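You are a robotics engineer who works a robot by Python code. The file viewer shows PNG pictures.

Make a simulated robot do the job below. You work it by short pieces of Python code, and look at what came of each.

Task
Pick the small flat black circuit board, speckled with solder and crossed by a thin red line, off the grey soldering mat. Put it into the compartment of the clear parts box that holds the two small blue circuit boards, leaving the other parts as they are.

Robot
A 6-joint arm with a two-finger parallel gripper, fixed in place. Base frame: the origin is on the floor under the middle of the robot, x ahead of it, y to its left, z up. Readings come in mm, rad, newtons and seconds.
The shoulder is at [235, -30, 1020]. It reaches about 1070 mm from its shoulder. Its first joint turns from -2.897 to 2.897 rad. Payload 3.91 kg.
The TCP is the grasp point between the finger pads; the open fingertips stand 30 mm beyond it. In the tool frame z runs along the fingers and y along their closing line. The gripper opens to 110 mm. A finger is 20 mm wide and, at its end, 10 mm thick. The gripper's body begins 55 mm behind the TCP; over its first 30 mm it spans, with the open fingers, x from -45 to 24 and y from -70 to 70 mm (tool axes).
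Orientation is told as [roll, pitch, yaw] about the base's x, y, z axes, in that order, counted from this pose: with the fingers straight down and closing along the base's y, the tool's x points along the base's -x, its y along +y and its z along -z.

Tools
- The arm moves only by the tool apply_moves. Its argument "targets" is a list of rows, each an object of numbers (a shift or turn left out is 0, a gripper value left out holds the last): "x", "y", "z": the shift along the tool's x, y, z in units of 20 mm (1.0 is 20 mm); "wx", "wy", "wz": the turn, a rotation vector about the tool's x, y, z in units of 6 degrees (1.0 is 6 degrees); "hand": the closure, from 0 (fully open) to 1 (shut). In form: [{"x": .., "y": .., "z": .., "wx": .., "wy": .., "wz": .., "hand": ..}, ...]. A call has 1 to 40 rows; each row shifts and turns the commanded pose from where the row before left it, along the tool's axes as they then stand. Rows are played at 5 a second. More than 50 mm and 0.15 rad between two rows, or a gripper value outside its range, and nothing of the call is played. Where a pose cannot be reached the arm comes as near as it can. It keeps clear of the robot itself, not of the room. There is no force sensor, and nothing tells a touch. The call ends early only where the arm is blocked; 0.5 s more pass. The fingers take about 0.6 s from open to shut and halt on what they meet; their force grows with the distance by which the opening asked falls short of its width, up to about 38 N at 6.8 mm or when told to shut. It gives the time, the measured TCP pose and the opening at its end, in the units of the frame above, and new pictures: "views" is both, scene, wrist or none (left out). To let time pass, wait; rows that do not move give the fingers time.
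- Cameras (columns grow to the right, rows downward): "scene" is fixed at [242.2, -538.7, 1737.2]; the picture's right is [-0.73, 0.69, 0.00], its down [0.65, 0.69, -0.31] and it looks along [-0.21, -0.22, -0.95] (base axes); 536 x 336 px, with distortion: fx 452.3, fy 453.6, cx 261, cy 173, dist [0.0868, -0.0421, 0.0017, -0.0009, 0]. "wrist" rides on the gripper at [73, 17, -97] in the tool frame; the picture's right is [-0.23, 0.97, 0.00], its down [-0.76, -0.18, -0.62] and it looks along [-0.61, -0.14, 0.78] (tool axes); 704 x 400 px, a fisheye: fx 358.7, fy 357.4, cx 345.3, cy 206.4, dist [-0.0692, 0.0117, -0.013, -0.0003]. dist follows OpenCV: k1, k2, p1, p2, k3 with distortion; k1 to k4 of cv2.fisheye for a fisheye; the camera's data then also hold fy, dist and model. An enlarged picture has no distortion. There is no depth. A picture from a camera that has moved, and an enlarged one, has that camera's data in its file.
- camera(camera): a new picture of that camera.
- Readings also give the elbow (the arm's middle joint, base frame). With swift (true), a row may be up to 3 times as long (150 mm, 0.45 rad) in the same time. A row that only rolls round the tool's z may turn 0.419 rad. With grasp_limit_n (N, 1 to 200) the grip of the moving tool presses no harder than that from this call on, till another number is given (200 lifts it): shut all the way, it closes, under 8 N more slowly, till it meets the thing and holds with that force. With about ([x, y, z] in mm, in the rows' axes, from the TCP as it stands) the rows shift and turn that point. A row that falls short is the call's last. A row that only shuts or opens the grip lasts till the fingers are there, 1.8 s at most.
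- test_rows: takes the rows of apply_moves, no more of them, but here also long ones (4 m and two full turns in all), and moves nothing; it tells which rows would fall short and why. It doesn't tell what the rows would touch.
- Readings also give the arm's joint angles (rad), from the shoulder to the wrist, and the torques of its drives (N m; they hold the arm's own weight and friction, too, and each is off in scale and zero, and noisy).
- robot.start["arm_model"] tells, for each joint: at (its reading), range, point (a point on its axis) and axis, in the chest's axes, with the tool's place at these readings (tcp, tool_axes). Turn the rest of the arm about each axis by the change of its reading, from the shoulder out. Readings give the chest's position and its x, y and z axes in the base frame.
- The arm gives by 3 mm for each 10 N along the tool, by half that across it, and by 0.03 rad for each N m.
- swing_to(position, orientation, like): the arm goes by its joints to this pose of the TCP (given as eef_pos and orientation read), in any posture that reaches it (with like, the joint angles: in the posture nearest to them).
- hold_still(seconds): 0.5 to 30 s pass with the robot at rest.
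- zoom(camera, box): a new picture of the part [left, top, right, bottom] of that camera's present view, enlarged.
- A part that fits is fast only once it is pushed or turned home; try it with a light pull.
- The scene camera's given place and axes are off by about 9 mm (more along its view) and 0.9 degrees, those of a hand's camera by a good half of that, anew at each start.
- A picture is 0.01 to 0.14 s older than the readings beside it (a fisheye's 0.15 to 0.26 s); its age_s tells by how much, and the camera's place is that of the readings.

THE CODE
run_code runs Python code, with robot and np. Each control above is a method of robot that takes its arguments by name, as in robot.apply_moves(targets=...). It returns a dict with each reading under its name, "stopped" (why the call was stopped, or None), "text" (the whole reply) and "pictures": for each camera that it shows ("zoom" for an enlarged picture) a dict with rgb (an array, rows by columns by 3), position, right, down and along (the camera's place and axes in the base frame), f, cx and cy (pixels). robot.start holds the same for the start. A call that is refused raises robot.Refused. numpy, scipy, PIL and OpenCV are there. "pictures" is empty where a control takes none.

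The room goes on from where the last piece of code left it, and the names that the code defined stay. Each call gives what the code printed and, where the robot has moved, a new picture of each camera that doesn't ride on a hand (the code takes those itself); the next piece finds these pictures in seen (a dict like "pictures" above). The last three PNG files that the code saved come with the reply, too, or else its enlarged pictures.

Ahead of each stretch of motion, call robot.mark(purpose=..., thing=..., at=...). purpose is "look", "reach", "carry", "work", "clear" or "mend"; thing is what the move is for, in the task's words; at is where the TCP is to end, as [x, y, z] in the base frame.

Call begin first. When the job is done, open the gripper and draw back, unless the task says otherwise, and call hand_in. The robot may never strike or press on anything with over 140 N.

Request:
begin()

```text
The code runs in /workdir/runs/start0.
clock: 0.0
eef_pos: [424.1, -375.8, 1036.5]
orientation: [0.0, 0.003, 0.0]
gripper_width: 110.1
joint angles: [1.072, -0.056, 0.0, 2.232, -0.002, 0.965, -1.07]
joint torques: [-0.09, -11.02, 0.17, -10.42, 0.02, 0.05, -0.01]
elbow: [244.5, -45.3, 1453.1]
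chest position: [233.9, -0.5, 1021.3]
chest axes: [[1.0, -0.0004, -0.0001], [0.0004, 1.0, 0.0001], [0.0001, -0.0001, 1.0]]
at 0 s; pictures: scene
```

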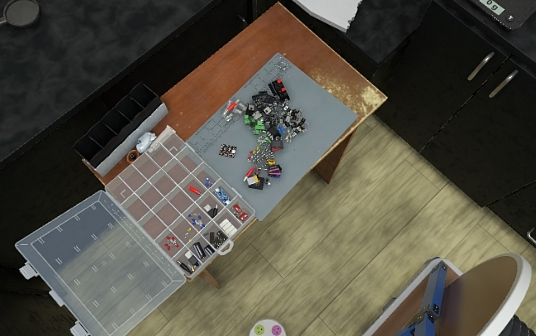

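```python
import numpy as np, cv2, json
from PIL import Image
print(robot.start.keys())
print({k:v for k,v in robot.start.items() if k not in('pictures',)})
for k,p in robot.start['pictures'].items(): print(k,{a:b for a,b in p.items() if a!='rgb'})
z1=robot.zoom(camera='scene',box=[150,100,300,260])
z2=robot.zoom(camera='scene',box=[198,125,258,175])
z3=robot.zoom(camera='scene',box=[170,160,260,250])
for z in (z1,z2,z3): print({a:(b if a!='rgb' else b.shape) for a,b in z['pictures']['zoom'].items()})
```

```text
dict_keys(['stopped', 'text', 'clock', 'eef_pos', 'orientation', 'gripper_width', 'joint angles', 'joint torques', 'elbow', 'chest position', 'chest axes', 'pictures', 'arm_model'])
{'stopped': None, 'text': 'clock: 0.0\neef_pos: [424.1, -375.8, 1036.5]\norientation: [0.0, 0.003, 0.0]\ngripper_width: 110.1\njoint angles: [1.072, -0.056, 0.0, 2.232, -0.002, 0.965, -1.07]\njoint torques: [-0.09, -11.02, 0.17, -10.42, 0.02, 0.05, -0.01]\nelbow: [244.5, -45.3, 1453.1]\nchest position: [233.9, -0.5, 1021.3]\nchest axes: [[1.0, -0.0004, -0.0001], [0.0004, 1.0, 0.0001], [0.0001, -0.0001, 1.0]]', 'clock': 0.0, 'eef_pos': [424.1, -375.8, 1036.5], 'orientation': [0.0, 0.003, 0.0], 'gripper_width': 110.1, 'joint angles': [1.072, -0.056, 0.0, 2.232, -0.002, 0.965, -1.07], 'joint torques': [-0.09, -11.02, 0.17, -10.42, 0.02, 0.05, -0.01], 'elbow': [244.5, -45.3, 1453.1], 'chest position': [233.9, -0.5, 1021.3], 'chest axes': [[1.0, -0.0004, -0.0001], [0.0004, 1.0, 0.0001], [0.0001, -0.0001, 1.0]], 'arm_model': {'at': [1.07163, -0.0562, 0.0, 2.23245, -0.0014, 0.96517, -1.07041], 'range': [[-2.86234, 2.86234], [-1.46608, 2.05949], [0.0, 0.0], [0.03491, 2.56563], [-2.86234, 2.86234], [-2.00713, 2.00713], [-3.00197, 3.00197]], 'point': [[-0.1, -30.0, -149.9], [-0.1, -29.9, 0.1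], [-3.6, -23.6, 128.9], [8.1, -45.0, 431.7], [73.5, -165.0, 387.5], [188.7, -376.1, 221.1], [188.6, -376.2, 151.1]], 'axis': [[0.0001, -0.0001, -1.0], [0.878, 0.4787, 0.0], [0.0, 0.0, 0.0], [0.878, 0.4787, 0.0], [0.3937, -0.7219, -0.5691], [0.8776, 0.4794, -0.0011], [-0.0008, -0.0007, -1.0]], 'slides': [False, False, False, False, False, False, False], 'tcp': [188.5, -376.3, 16.1], 'tool_axes': [[-1.0, 0.0004, 0.0008], [0.0004, 1.0, -0.0007], [-0.0008, -0.0007, -1.0]]}}
scene {'position': array([ 242.2, -538.7, 1737.2]), 'right': array([-0.7255,  0.6882,  0.    ]), 'down': array([ 0.6547,  0.6902, -0.3084]), 'along': array([-0.2122, -0.2237, -0.9513]), 'f': 452.3, 'cx': 261.0, 'cy': 173.0, 'fy': 453.6, 'dist': array([ 0.0868, -0.0421,  0.0017, -0.0009,  0.    ]), 'model': 'radial', 'age_s': 0.122}
wrist {'position': array([ 350.1, -359.3, 1131.3]), 'right': array([ 2.276e-01,  9.738e-01, -6.000e-04]), 'down': array([ 0.7631, -0.1781,  0.6214]), 'along': array([ 0.6049, -0.1419, -0.7836]), 'f': 358.7, 'cx': 345.3, 'cy': 206.4, 'fy': 357.4, 'dist': array([-0.0692,  0.0117, -0.013 , -0.0003]), 'model': 'fisheye', 'age_s': 0.214}
{'position': array([ 242.2, -538.7, 1737.2]), 'right': array([-0.7255,  0.6882,  0.    ]), 'down': array([ 0.6547,  0.6902, -0.3084]), 'along': array([-0.2122, -0.2237, -0.9513]), 'f': 943.7, 'cx': 342.3, 'cy': 151.5, 'age_s': 0.122, 'rgb': (332, 536, 3)}
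{'position': array([ 242.2, -538.7, 1737.2]), 'right': array([-0.7255,  0.6882,  0.    ]), 'down': array([ 0.6547,  0.6902, -0.3084]), 'along': array([-0.2122, -0.2237, -0.9513]), 'f': 3013.6, 'cx': 487.2, 'cy': 318.5, 'age_s': 0.122, 'rgb': (332, 536, 3)}
{'position': array([ 242.2, -538.7, 1737.2]), 'right': array([-0.7255,  0.6882,  0.    ]), 'down': array([ 0.6547,  0.6902, -0.3084]), 'along': array([-0.2122, -0.2237, -0.9513]), 'f': 1677.3, 'cx': 437.8, 'cy': 47.8, 'age_s': 0.122, 'rgb': (332, 536, 3)}
at 0 s; pictures: 002_zoom.png, 003_zoom.png, 004_zoom.png
```

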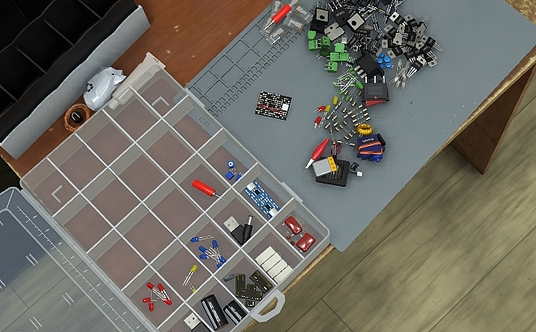

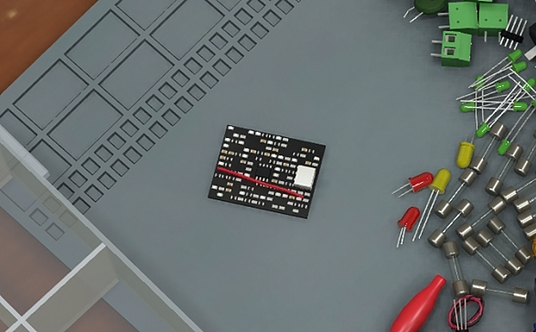

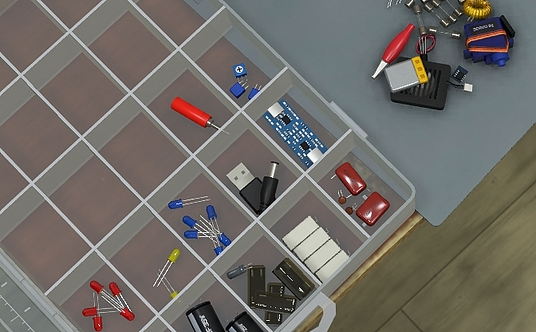

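```python
w=robot.camera(camera='wrist')
Image.fromarray(w['pictures']['wrist']['rgb']).save('w0.png')
z4=robot.zoom(camera='scene',box=[200,175,250,220])
Image.fromarray(z4['pictures']['zoom']['rgb']).resize((1072,664),Image.LANCZOS).save('z4.png')
Image.fromarray(robot.start['pictures']['scene']['rgb']).resize((1608,1008),Image.LANCZOS).save('s0.png')
print({a:(b if a!='rgb' else b.shape) for a,b in z4['pictures']['zoom'].items()})
```

```text
{'position': array([ 242.2, -538.7, 1737.2]), 'right': array([-0.7255,  0.6882,  0.    ]), 'down': array([ 0.6547,  0.6902, -0.3084]), 'along': array([-0.2122, -0.2237, -0.9513]), 'f': 3351.6, 'cx': 534.1, 'cy': -14.8, 'age_s': 0.122, 'rgb': (332, 536, 3)}
at 0 s; pictures: w0.png, z4.png, s0.png
```

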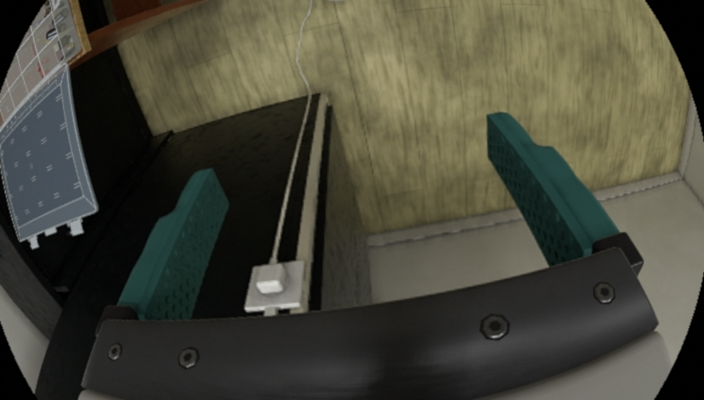

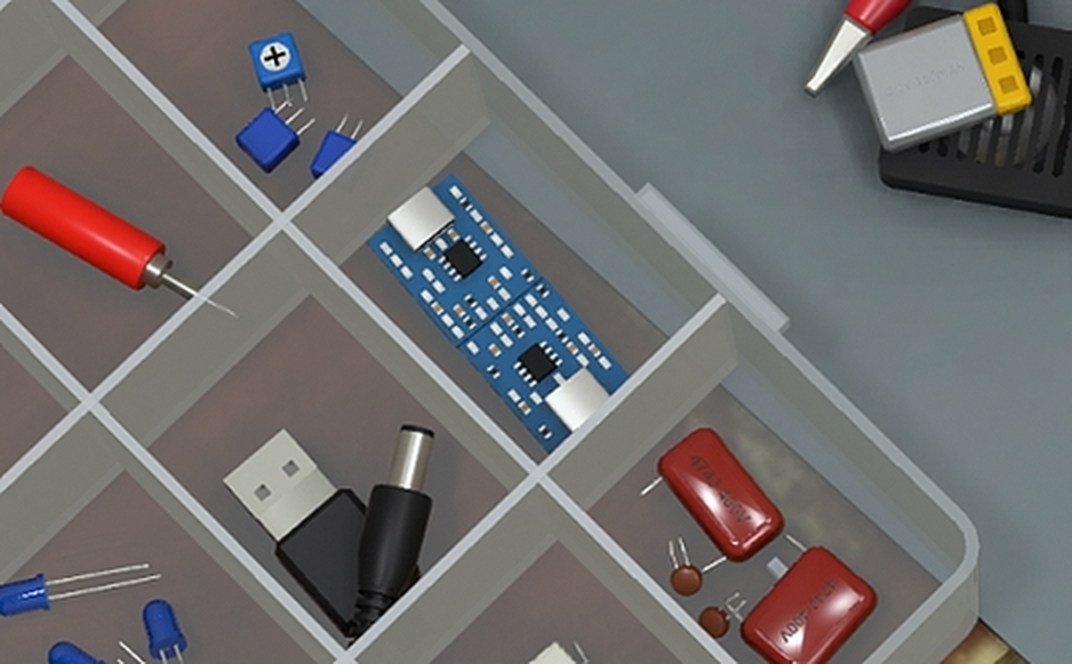

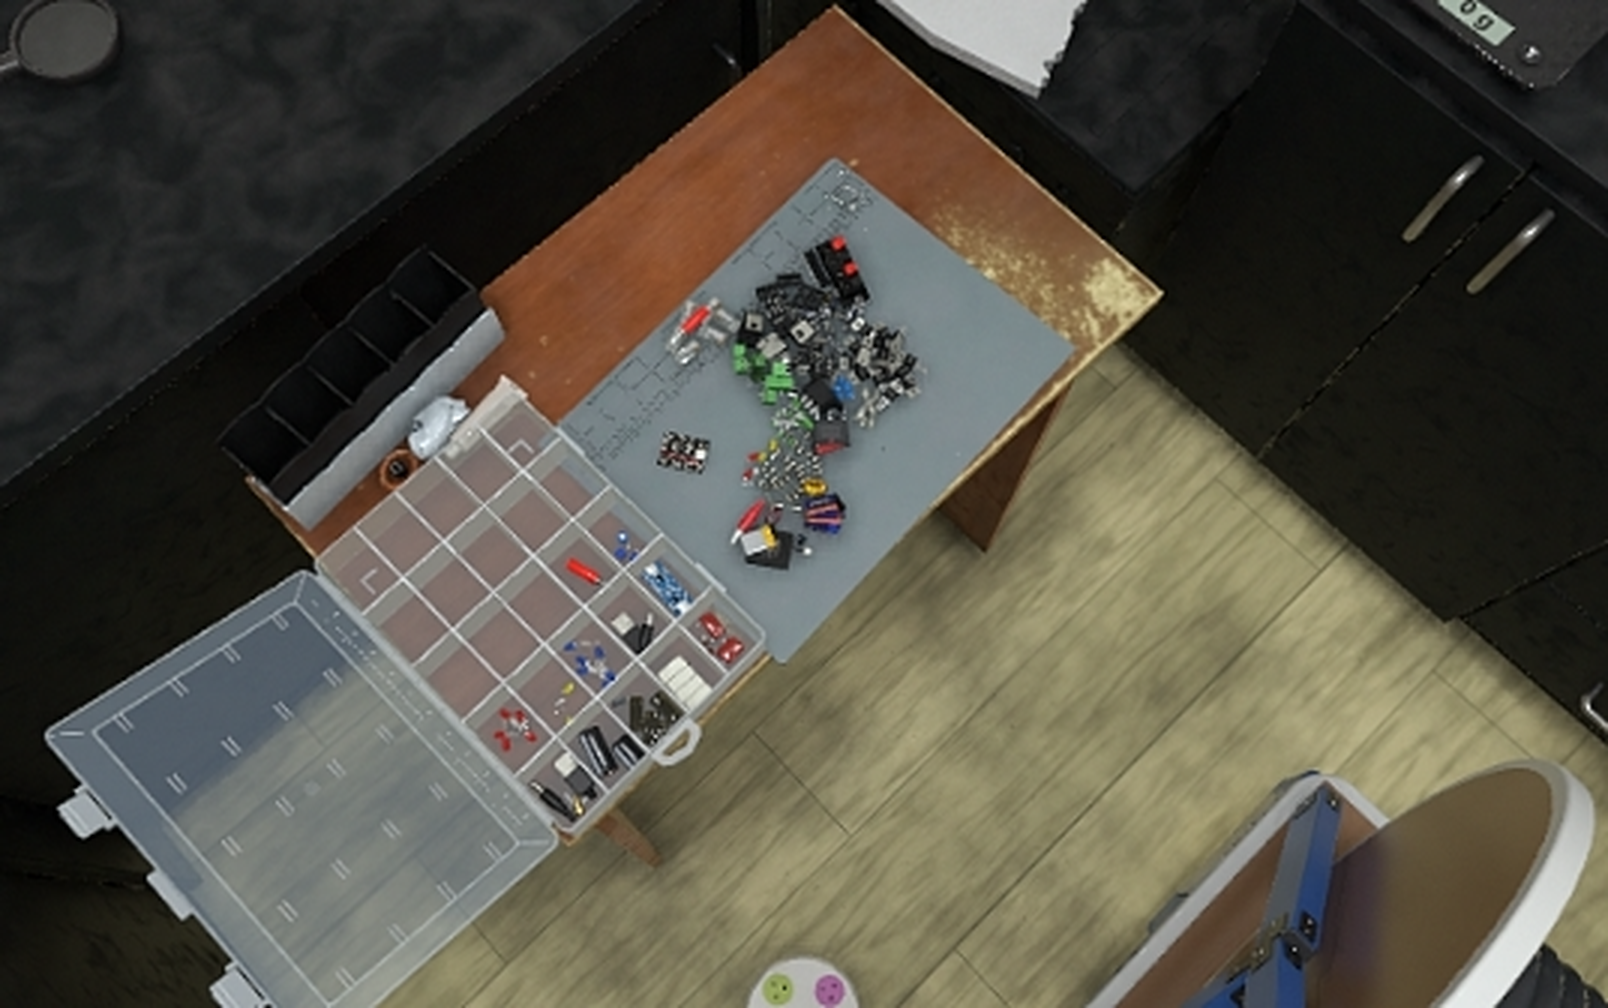

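```python
from scipy.spatial.transform import Rotation as Rot
def ray(p,u,v):
    f=p['f']; fy=p.get('fy',f)
    K=np.array([[f,0,p['cx']],[0,fy,p['cy']],[0,0,1.]])
    pt=np.array([[[u,v]]],float)
    m=p.get('model')
    if m=='fisheye': x,y=cv2.fisheye.undistortPoints(pt,K,np.array(p['dist'],float))[0,0]
    elif m=='radial': x,y=cv2.undistortPoints(pt,K,np.array(p['dist'],float))[0,0]
    else: x,y=(u-p['cx'])/f,(v-p['cy'])/fy
    d=x*np.array(p['right'])+y*np.array(p['down'])+np.array(p['along'])
    return np.array(p['position'],float),d/np.linalg.norm(d)
def onz(p,u,v,z):
    o,d=ray(p,u,v); return o+d*(z-o[2])/d[2]
def proj(p,X):
    X=np.atleast_2d(np.array(X,float))-np.array(p['position'])
    c=np.stack([X@np.array(p['right']),X@np.array(p['down']),X@np.array(p['along'])],1)
    f=p['f']; fy=p.get('fy',f)
    K=np.array([[f,0,p['cx']],[0,fy,p['cy']],[0,0,1.]])
    m=p.get('model')
    if m=='fisheye': return cv2.fisheye.projectPoints(c[:,None,:],np.zeros(3),np.zeros(3),K,np.array(p['dist'],float))[0][:,0]
    return cv2.projectPoints(c,np.zeros(3),np.zeros(3),K,np.array(p['dist'],float) if m=='radial' else None)[0][:,0]
def tri(rs):
    A=np.zeros((3,3));b=np.zeros(3)
    for o,d in rs:
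        M=np.eye(3)-np.outer(d,d);A+=M;b+=M@o
    X=np.linalg.solve(A,b)
    return X,[np.linalg.norm(np.cross(X-o,d)) for o,d in rs]
def save(p,name,s=2):
    im=Image.fromarray(p['rgb']); im.resize((int(im.width*s),int(im.height*s)),Image.LANCZOS).save(name)
S0=robot.start['pictures']['scene']; W0=w['pictures']['wrist']
wz=robot.zoom(camera='wrist',box=[0,0,130,130])['pictures']['zoom']
wz2=robot.zoom(camera='wrist',box=[0,120,130,260])['pictures']['zoom']
save(wz,'a.png');save(wz2,'b.png')
for p in (wz,wz2):print({a:(b if a!='rgb' else b.shape) for a,b in p.items()})
for z in (700,750,800): print(z,onz(S0,228,151,z),onz(S0,222,195,z))
```

```text
{'position': array([ 350.1, -359.3, 1131.3]), 'right': array([ 2.276e-01,  9.738e-01, -6.000e-04]), 'down': array([ 0.7631, -0.1781,  0.6214]), 'along': array([ 0.6049, -0.1419, -0.7836]), 'f': 373.2, 'cx': 800.2, 'cy': 800.2, 'age_s': 0.214, 'rgb': (704, 704, 3)}
{'position': array([ 350.1, -359.3, 1131.3]), 'right': array([ 2.276e-01,  9.738e-01, -6.000e-04]), 'down': array([ 0.7631, -0.1781,  0.6214]), 'along': array([ 0.6049, -0.1419, -0.7836]), 'f': 616.7, 'cx': 1140.6, 'cy': 410.2, 'age_s': 0.214, 'rgb': (704, 704, 3)}
700 [  30.57502808 -879.14112073  700.        ] [ 115.51602236 -806.56818604  700.        ]
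750 [  40.77677181 -862.72957422  750.        ] [ 121.62304018 -793.65514198  750.        ]
800 [  50.97851554 -846.31802772  800.        ] [ 127.730058   -780.74209792  800.        ]
at 0 s; pictures: a.png, b.png
```

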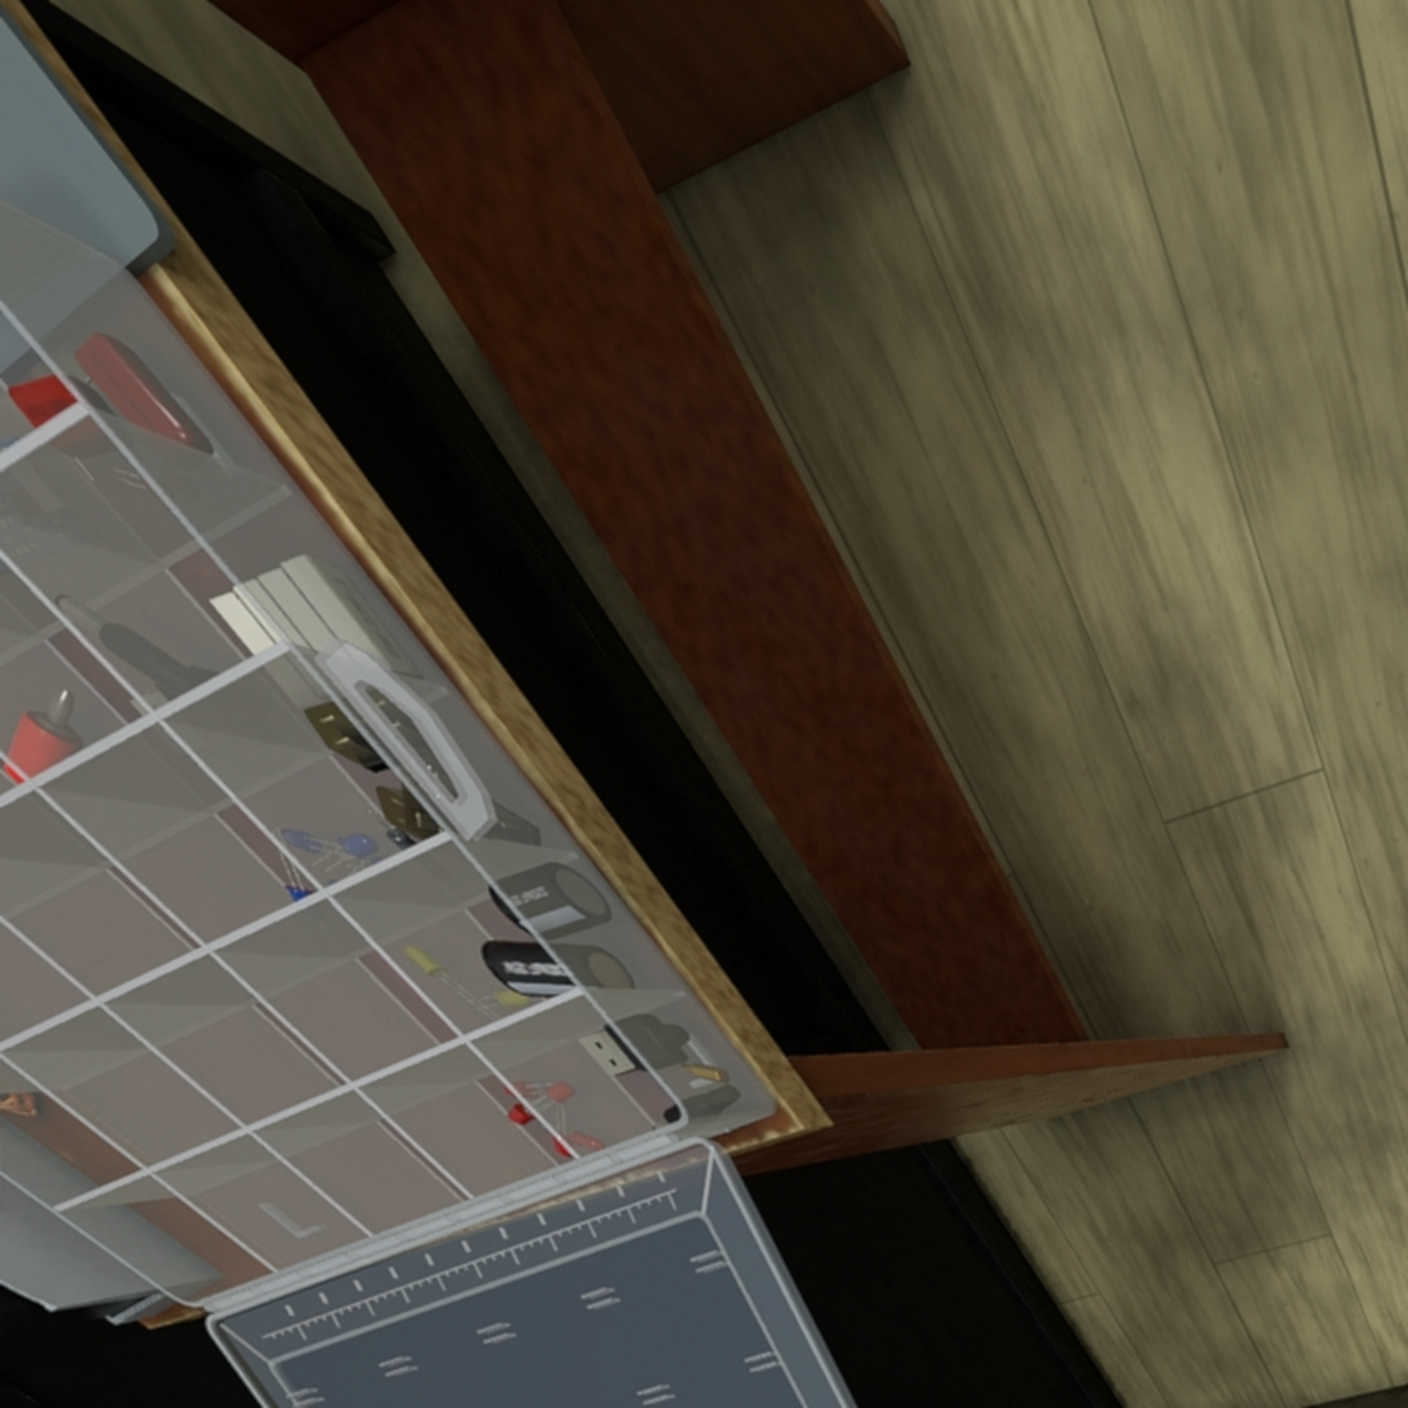

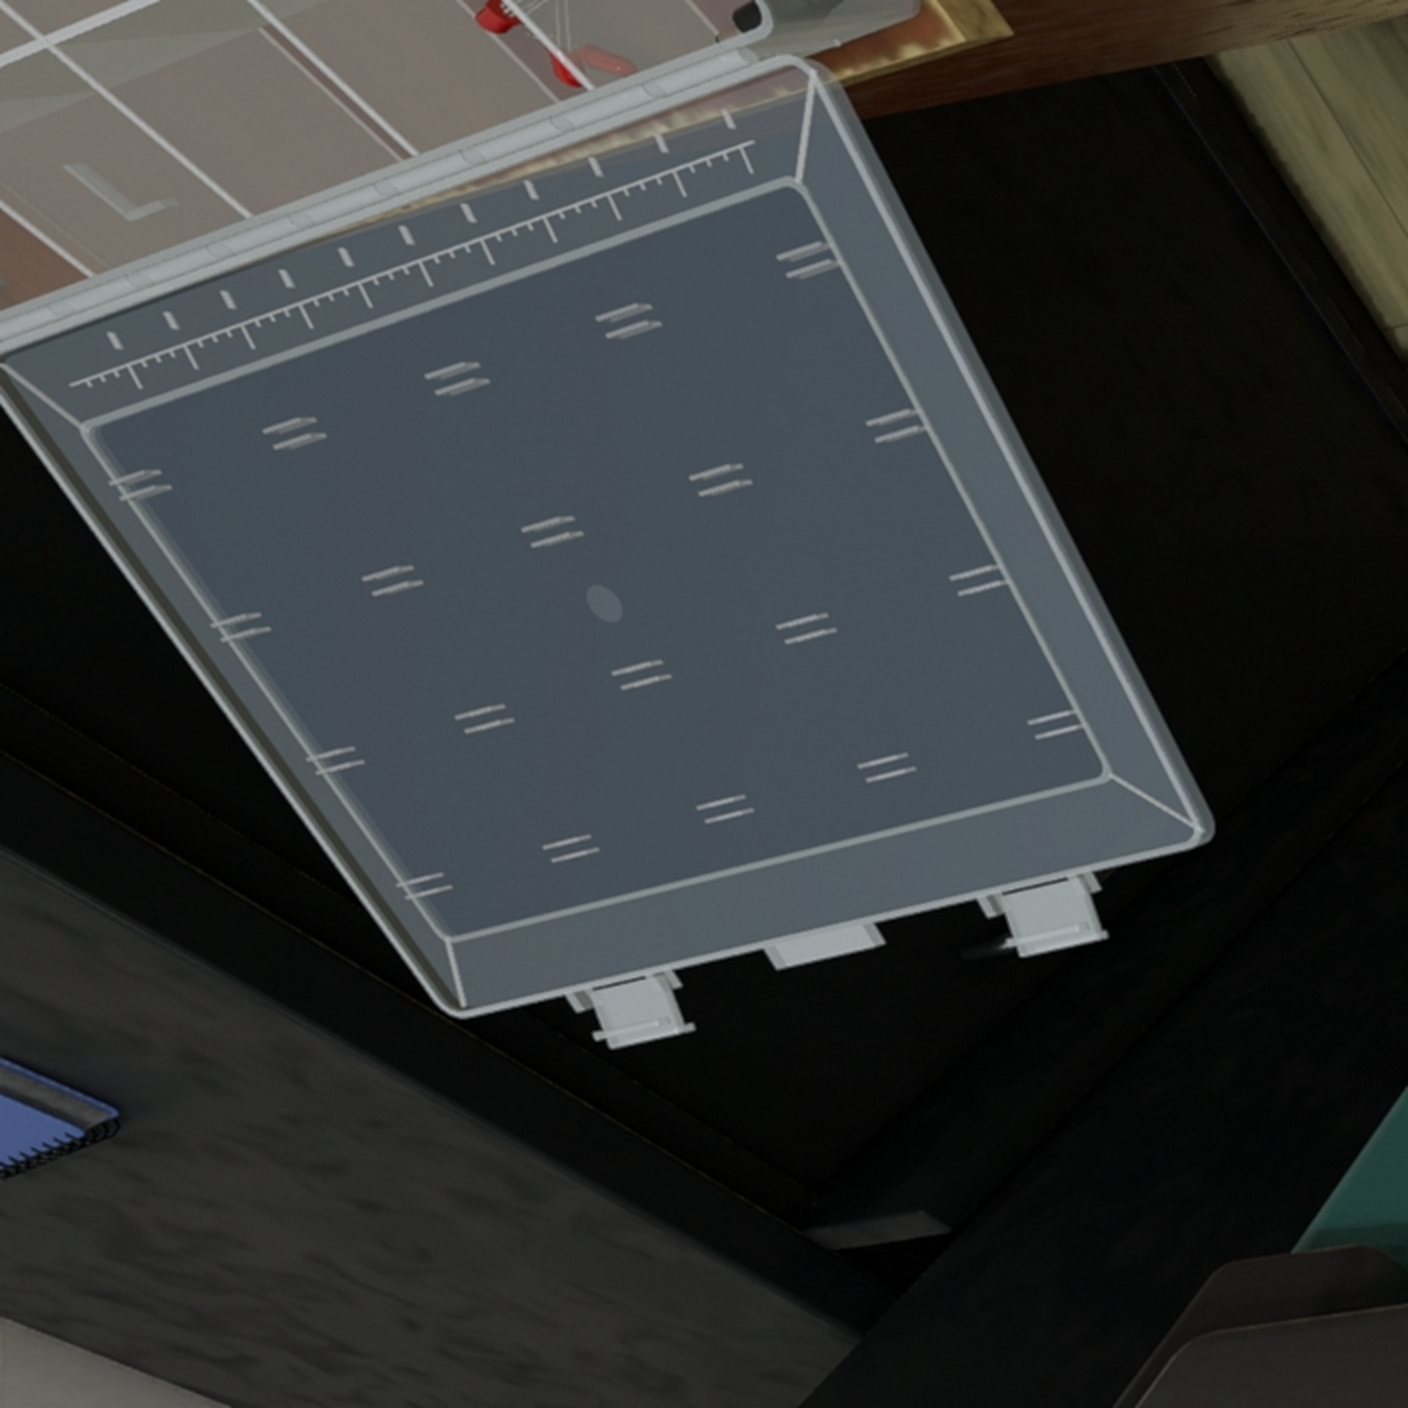

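```python
z5=robot.zoom(camera='scene',box=[160,190,260,285])['pictures']['zoom']
save(z5,'a.png',3)
print({a:(b if a!='rgb' else b.shape) for a,b in z5.items()})
z6=robot.zoom(camera='scene',box=[213,139,243,163])['pictures']['zoom']
save(z6,'b.png',2)
print({a:(b if a!='rgb' else b.shape) for a,b in z6.items()})
```

```text
{'position': array([ 242.2, -538.7, 1737.2]), 'right': array([-0.7255,  0.6882,  0.    ]), 'down': array([ 0.6547,  0.6902, -0.3084]), 'along': array([-0.2122, -0.2237, -0.9513]), 'f': 1593.8, 'cx': 446.7, 'cy': -59.3, 'age_s': 0.122, 'rgb': (332, 536, 3)}
{'position': array([ 242.2, -538.7, 1737.2]), 'right': array([-0.7255,  0.6882,  0.    ]), 'down': array([ 0.6547,  0.6902, -0.3084]), 'along': array([-0.2122, -0.2237, -0.9513]), 'f': 6265.5, 'cx': 724.5, 'cy': 469.7, 'age_s': 0.122, 'rgb': (332, 536, 3)}
at 0 s; pictures: a.png, b.png
```

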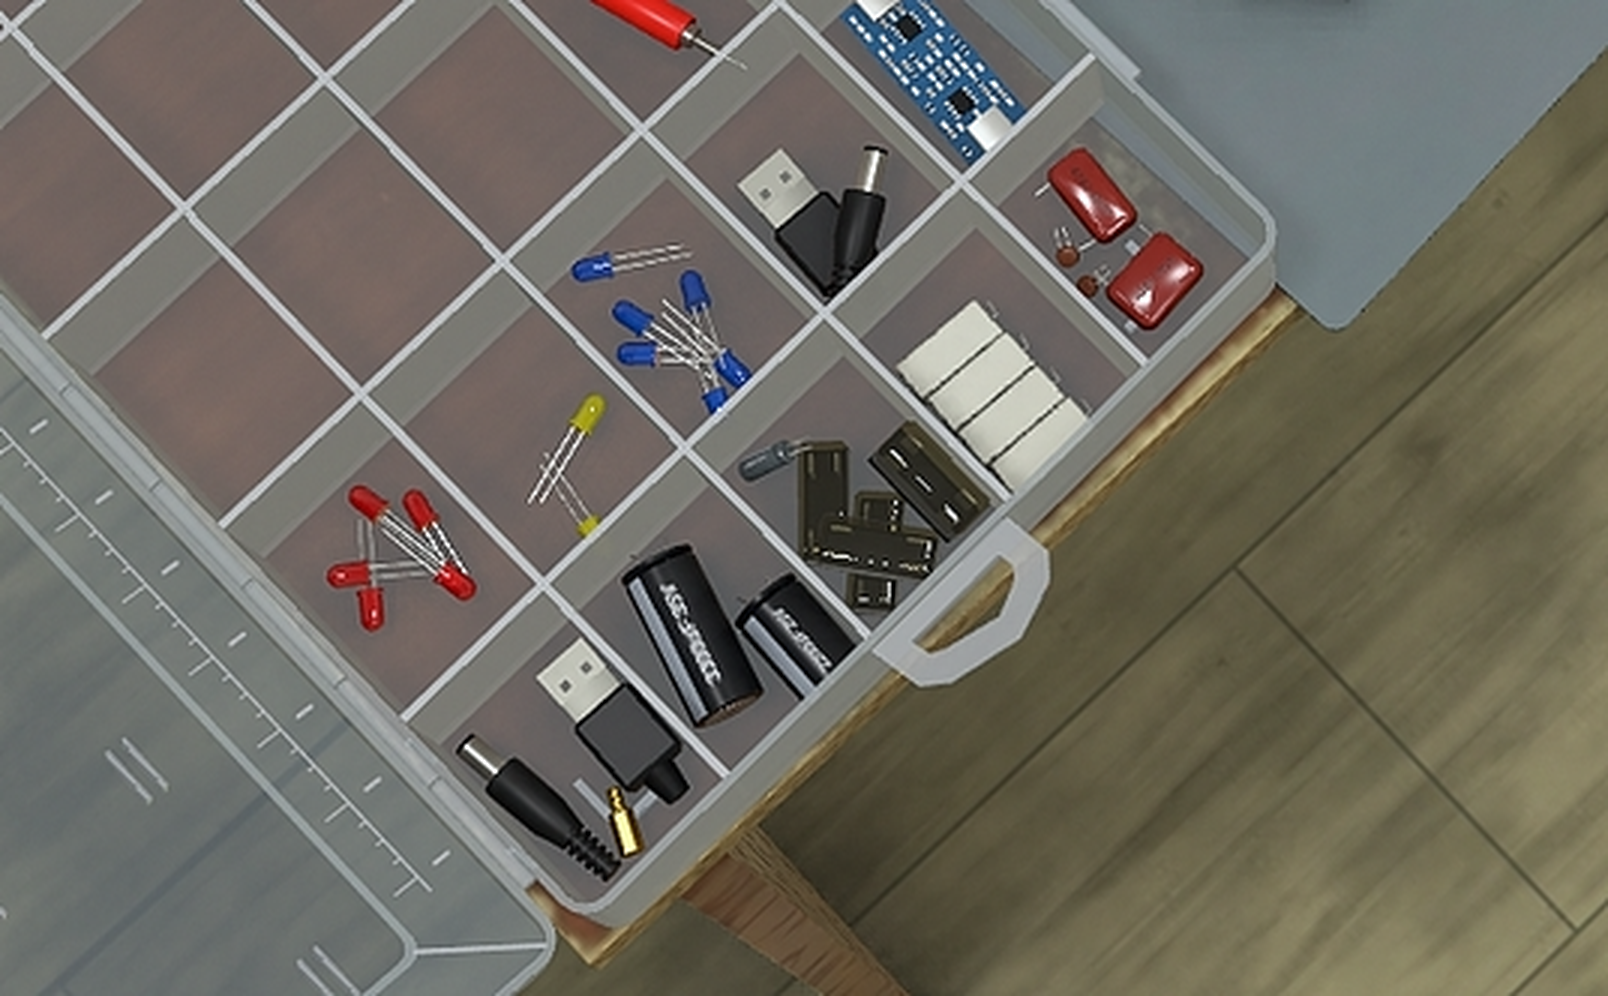

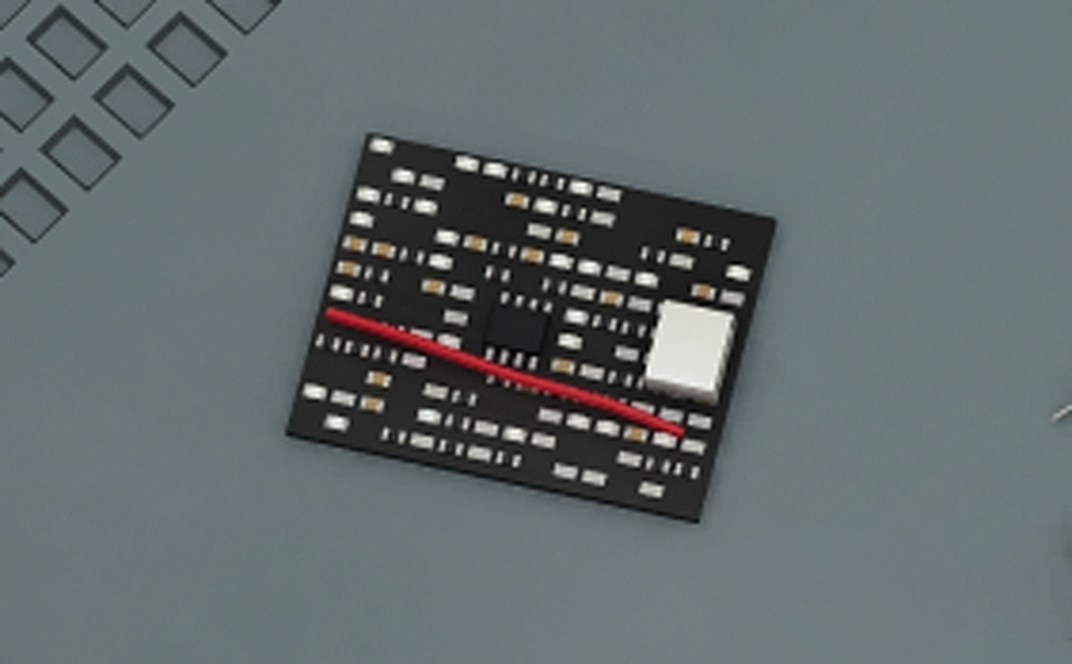

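```python
def px(u,v,s): return ((u+.5)/s-.5,(v+.5)/s-.5)
pairs=[((1146,366),(88,408)),((1008,497),(290,650)),((868,636),(450,835)),((726,775),(583,990)),
((825,314),(160,718)),((686,447),(328,895)),((544,583),(468,1040)),((642,131),(32,786)),((503,262),(208,948)),((361,394),(352,1085)),((326,79),(98,1000)),((185,209),(248,1129)),((597,968),(830,1124)),((1338,328),(160,232))]
for a,b in pairs:
    X,e=tri([ray(z5,*px(*a,3)),ray(wz,*px(*b,2))]);print(X.round(1),np.round(e,1))
```

```text
[ 141.7 -706.6  792.8] [3.7 3.7]
[ 180.8 -706.4  792.9] [5. 5.]
[ 219.6 -704.7  793.4] [5.1 5.1]
[ 258.4 -703.4  793.7] [5.8 5.8]
[ 182.6 -758.2  795.3] [4.7 4.7]
[ 221.4 -757.   796. ] [5.5 5.5]
[ 260.1 -755.6  796.3] [6.1 6.1]
[ 184.9 -810.9  799. ] [4.9 4.9]
[ 223.2 -809.5  798.8] [5.1 5.1]
[ 261.7 -808.1  799.8] [5.7 5.7]
[ 224.7 -862.4  800.7] [5.1 5.1]
[ 263.2 -860.6  801.6] [5.8 5.8]
[ 304.6 -701.4  738.6] [6.6 6.6]
[ 102.6 -692.5  751. ] [4. 4.]
at 0 s; pictures: none, as the robot has not moved
```

```python
Z4=z4['pictures']['zoom']
bc=[(368,133),(777,218),(699,521),(286,433)]
for z in (750,757):
    P=np.array([onz(z6,*px(*a,2),z) for a in bc]); print(P.round(1),P.mean(0))
    for i in range(4):
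        d=P[(i+1)%4]-P[i];print(np.linalg.norm(d).round(1),np.degrees(np.arctan2(d[1],d[0])).round(1))
cc=[(283,220),(472,47),(727,295),(538,474)]
P=np.array([onz(Z4,*px(*a,2),790) for a in cc]); print(P.round(1),P.mean(0))
for i in range(4):
    d=P[(i+1)%4]-P[i];print(np.linalg.norm(d).round(1),np.degrees(np.arctan2(d[1],d[0])).round(1))
bb=[(367,240),(451,174),(543,279),(459,346)]
P=np.array([onz(Z4,*px(*a,2),755) for a in bb]); print(P.round(1),P.mean(0))
for i in range(4):
    d=P[(i+1)%4]-P[i];print(np.linalg.norm(d).round(1),np.degrees(np.arctan2(d[1],d[0])).round(1))
wf=robot.zoom(camera='wrist',box=[470,90,660,280])['pictures']['zoom'];save(wf,'a.png',1.5)
wf2=robot.zoom(camera='wrist',box=[90,150,270,330])['pictures']['zoom'];save(wf2,'b.png',1.5)
```

```text
[[  39.  -885.8  750. ]
 [  19.1 -856.4  750. ]
 [  42.2 -840.8  750. ]
 [  62.1 -870.5  750. ]] [  40.58089831 -863.38011751  750.        ]
35.6 124.0
27.8 33.9
35.7 -56.2
27.7 -146.3
[[  40.4 -883.4  757. ]
 [  20.7 -854.1  757. ]
 [  43.6 -838.7  757. ]
 [  63.3 -868.1  757. ]] [  42.01053132 -861.07788815  757.        ]
35.3 124.0
27.7 33.9
35.4 -56.2
27.5 -146.3
[[ 141.  -812.9  790. ]
 [ 103.1 -813.6  790. ]
 [ 101.5 -759.7  790. ]
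 [ 139.5 -758.8  790. ]] [ 121.28800861 -786.2401601   790.        ]
37.9 -178.9
54.0 91.8
38.1 1.4
54.2 -88.4
[[ 130.1 -811.9  755. ]
 [ 113.9 -810.9  755. ]
 [ 114.8 -788.9  755. ]
 [ 131.1 -789.9  755. ]] [ 122.47331529 -800.38365763  755.        ]
16.3 176.5
22.0 87.5
16.3 -3.4
22.0 -92.5
at 0 s; pictures: a.png, b.png
```

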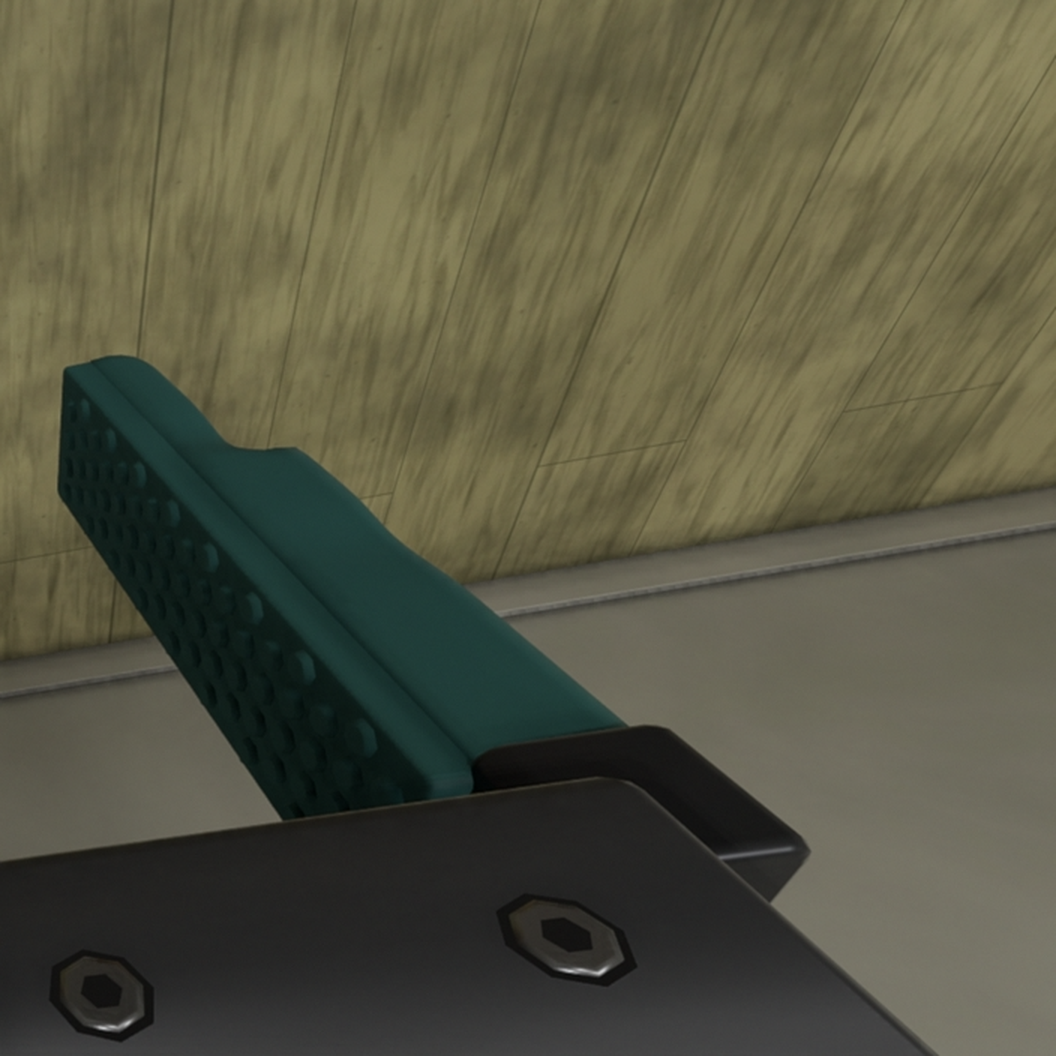

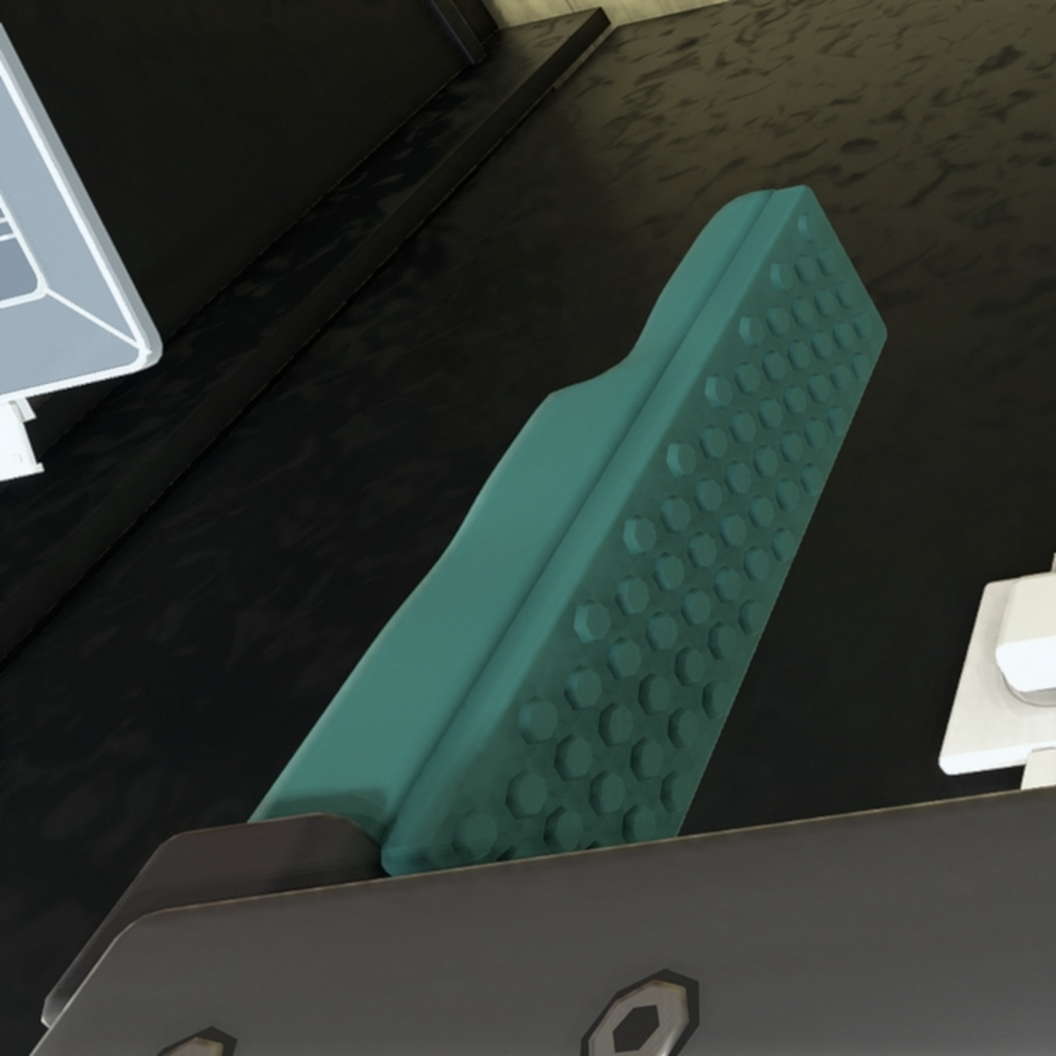

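```python
R0=np.diag([-1.,1,-1])
def Rof(rpy): return Rot.from_euler('xyz',rpy).as_matrix()@R0
def rpy_of(R): return Rot.from_matrix(R@R0.T).as_euler('xyz')
def rows_from(poses,p0,Ra,hands=None):
    rows=[];p=np.array(p0,float);R=Ra
    for i,(q,Q) in enumerate(poses):
        d=R.T@(np.array(q)-p)/20; wv=np.degrees(Rot.from_matrix(R.T@Q).as_rotvec())/6
        r=dict(x=d[0],y=d[1],z=d[2],wx=wv[0],wy=wv[1],wz=wv[2])
        if hands is not None and hands[i] is not None: r['hand']=hands[i]
        rows.append({k:float(v) for k,v in r.items()});p=np.array(q,float);R=Q
    return rows
def slerp(Ra,Rb,s): return Ra@Rot.from_rotvec(s*Rot.from_matrix(Ra.T@Rb).as_rotvec()).as_matrix()
def ease(n): t=np.arange(1,n+1)/n; return (1-np.cos(np.pi*t))/2
cp=np.array([423.8,-376.1,1036.3]); cR=Rof([0,0.001,0])
Rg=Rof([0,0,np.radians(-56)])
for tgt in ([42,-861,880],[42,-861,783],[38,-868,783],[35,-875,783]):
    print(tgt,robot.test_rows(targets=rows_from([(tgt,Rg)],cp,cR))['text'])
# finger profile in the tool frame
def tool_cam(p,r):
    R=Rof(r['orientation']);q=dict(p)
    q['position']=R.T@(np.array(p['position'])-np.array(r['eef_pos']))
    for k in('right','down','along'):q[k]=R.T@np.array(p[k])
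    return q
tf=tool_cam(wf,robot.start);tf2=tool_cam(wf2,robot.start)
print(tf['position'],tf['right'],tf['down'],tf['along'])
def onx(p,u,v,x):
    o,d=ray(p,u,v);return o+d*(x-o[0])/d[0]
for a in [(64,370),(92,361),(135,357),(165,378),(222,440),(250,449),(298,448),(360,500),(405,545),(620,722),(470,780),(428,785)]: print(a,onx(tf,*px(*a,1.5),10).round(1))
print(onx(tf,*px(59,495,1.5),-10))
for a in [(806,186),(774,190),(745,195),(715,215),(630,355),(553,393),(490,475),(440,560),(252,818),(385,850)]: print(a,onx(tf2,*px(*a,1.5),10).round(1))
print(onx(tf2,*px(887,335,1.5),-10))
```

```text
[42, -861, 880] every row is in reach
[42, -861, 783] every row is in reach
[38, -868, 783] every row is in reach
[35, -875, 783] would fall short: row 1 (row 1: the arm is stretched; short by 5.0 mm and 0.0 rad; no clear posture reaches the last pose from here; it does with the tool turned by [-0.297, 0.436, 0.0] rad about the base axes)
[ 74.28406657  16.5        -94.57757373] [-2.27600776e-01  9.73800000e-01 -8.28016758e-05] [-0.76123237 -0.1781     -0.6236865 ] [-0.60724807 -0.1419      0.78178178]
(64, 370) [10.  59.6 30.1]
(92, 361) [10.  63.7 31. ]
(135, 357) [10.  68.8 29.5]
(165, 378) [10.  69.7 22.1]
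(222, 440) [10.  69.1  4.9]
(250, 449) [10.  70.8  1.9]
(298, 448) [10.  75.1  0.3]
(360, 500) [ 10.   75.3 -11.1]
(405, 545) [ 10.   74.8 -19.3]
(620, 722) [ 10.   75.7 -43.6]
(470, 780) [ 10.   63.4 -46.9]
(428, 785) [ 10.   60.6 -46.8]
[-10.          59.43519523  29.54426454]
(806, 186) [ 10.  -59.2  32.4]
(774, 190) [ 10.  -63.2  33.1]
(745, 195) [ 10.  -66.8  33.4]
(715, 215) [ 10.  -69.2  30.2]
(630, 355) [ 10.  -68.4   6. ]
(553, 393) [ 10.  -74.6   2.1]
(490, 475) [ 10.  -75.2  -8.6]
(440, 560) [ 10.  -74.2 -18.7]
(252, 818) [ 10.  -75.1 -41.9]
(385, 850) [ 10.  -62.1 -46. ]
[-10.         -58.59406604  30.84270818]
at 0 s; pictures: scene
```

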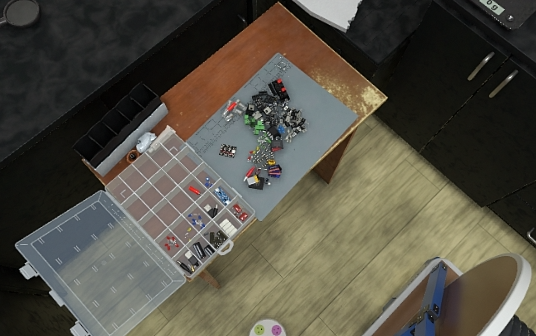

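```python
LOG=[]
def go(p1,R1,n,hand=None,via=None,**kw):
    global cp,cR,ch
    s=ease(n);p1=np.array(p1,float)
    if via is None: ps=[cp+(p1-cp)*t for t in s]
    else: ps=[(1-t)**2*cp+2*t*(1-t)*np.array(via)+t*t*p1 for t in s]
    poses=[(p,slerp(cR,R1,t)) for p,t in zip(ps,s)]
    hs=None if hand is None else [ch+(hand-ch)*t for t in s]
    r=robot.apply_moves(targets=rows_from(poses,cp,cR,hs),**kw)
    cp=p1;cR=R1
    if hand is not None: ch=hand
    LOG.append(r);print(r['text']);print('cmd',cp.round(2),rpy_of(cR).round(4))
    return r
ch=0.
robot.mark(purpose='reach',thing='small flat black circuit board',at=[42,-861,785])
r1=go([125,-760,915],Rg,16,hand=0.58)
c1=robot.camera(camera='wrist');W1=c1['pictures']['wrist'];save(W1,'a.png',2)
print(c1['text'])
```

```text
clock: 3.5
eef_pos: [124.9, -760.4, 914.4]
orientation: [-0.004, 0.002, -0.975]
gripper_width: 46.2
joint angles: [1.719, 0.81, 0.0, 1.253, -0.005, 1.079, -0.74]
joint torques: [-0.24, -33.41, 0.14, -10.6, -0.06, 0.02, 0.01]
elbow: [183.5, -366.2, 1288.9]
joints allow a turn about the tool's z of: [3.665, -2.269]
chest position: [233.9, -0.5, 1021.3]
chest axes: [[1.0, 0.0, -0.0001], [0.0, 1.0, 0.0002], [0.0001, -0.0002, 1.0]]
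cmd [ 125. -760.  915.] [ 0.      0.     -0.9774]
taken
at 4 s; pictures: scene, a.png
```

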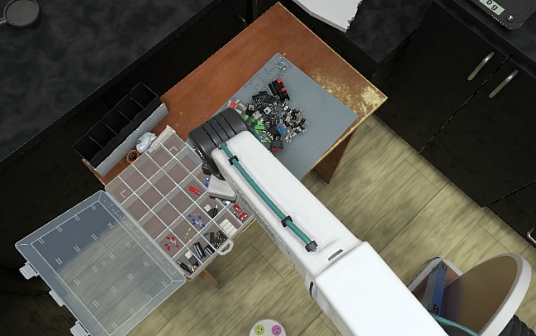

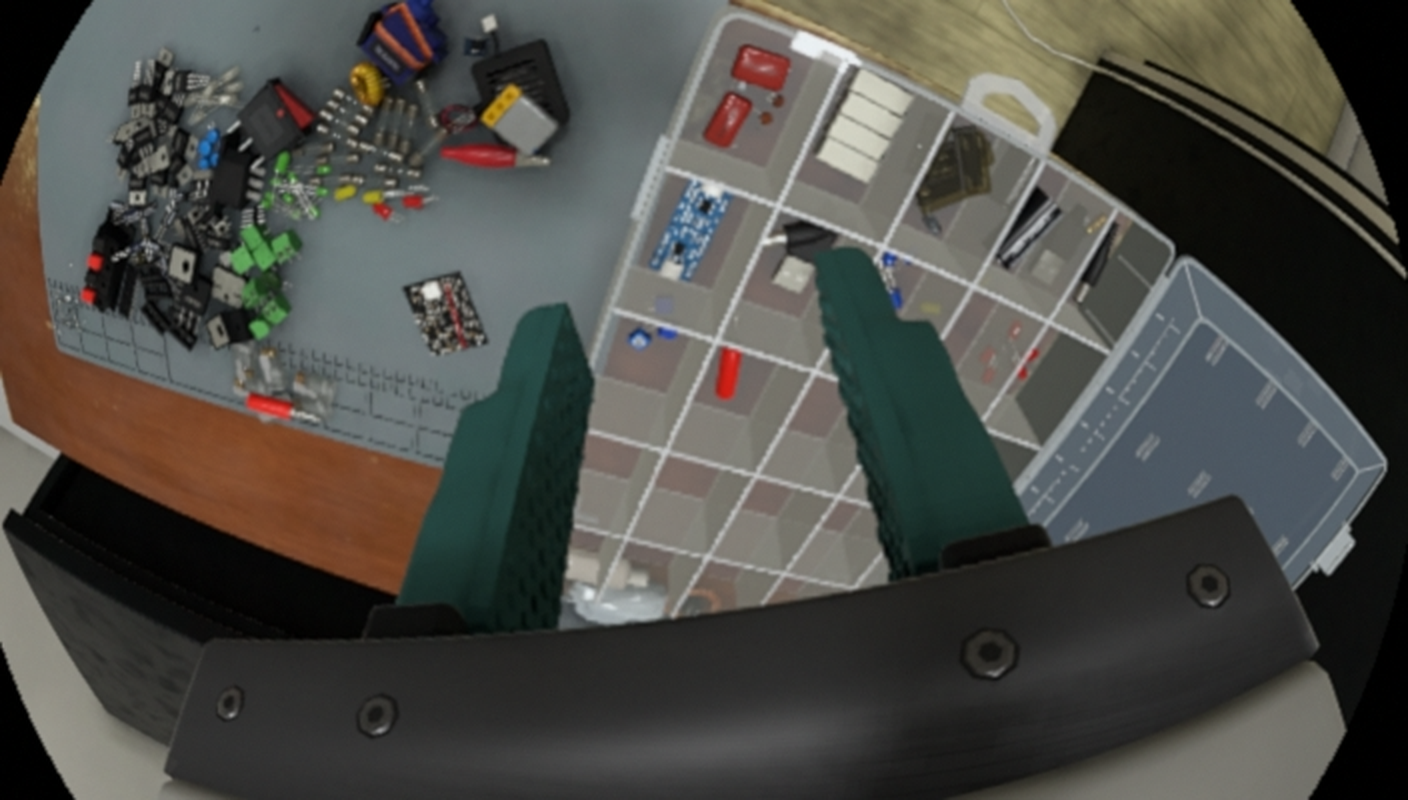

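```python
def wz_(box): return robot.zoom(camera='wrist',box=box)['pictures']['zoom']
A_b=wz_([185,120,260,195]);A_c=wz_([295,70,405,180]);A_f=wz_([240,110,470,220])
save(A_b,'a.png',1.5);save(A_c,'b.png',2);save(A_f,'c.png',2)
A_fl=wz_([235,140,310,215]);A_fr=wz_([395,110,470,185])
for p in (A_b,A_c,A_f):print({a:(b if a!='rgb' else b.shape) for a,b in p.items()})
```

```text
{'position': array([  99.2, -690. , 1011.3]), 'right': array([ 0.9342,  0.3568, -0.0039]), 'down': array([ 0.282 , -0.7318,  0.6204]), 'along': array([ 0.2186, -0.5806, -0.7843]), 'f': 2626.2, 'cx': 1328.7, 'cy': 750.2, 'age_s': 0.214, 'rgb': (704, 704, 3)}
{'position': array([  99.2, -690. , 1011.3]), 'right': array([ 0.9342,  0.3568, -0.0039]), 'down': array([ 0.282 , -0.7318,  0.6204]), 'along': array([ 0.2186, -0.5806, -0.7843]), 'f': 2089.9, 'cx': 322.0, 'cy': 858.9, 'age_s': 0.214, 'rgb': (704, 704, 3)}
{'position': array([  99.2, -690. , 1011.3]), 'right': array([ 0.9342,  0.3568, -0.0039]), 'down': array([ 0.282 , -0.7318,  0.6204]), 'along': array([ 0.2186, -0.5806, -0.7843]), 'f': 1017.9, 'cx': 319.6, 'cy': 480.6, 'age_s': 0.214, 'rgb': (704, 704, 3)}
at 4 s; pictures: a.png, b.png, c.png
```

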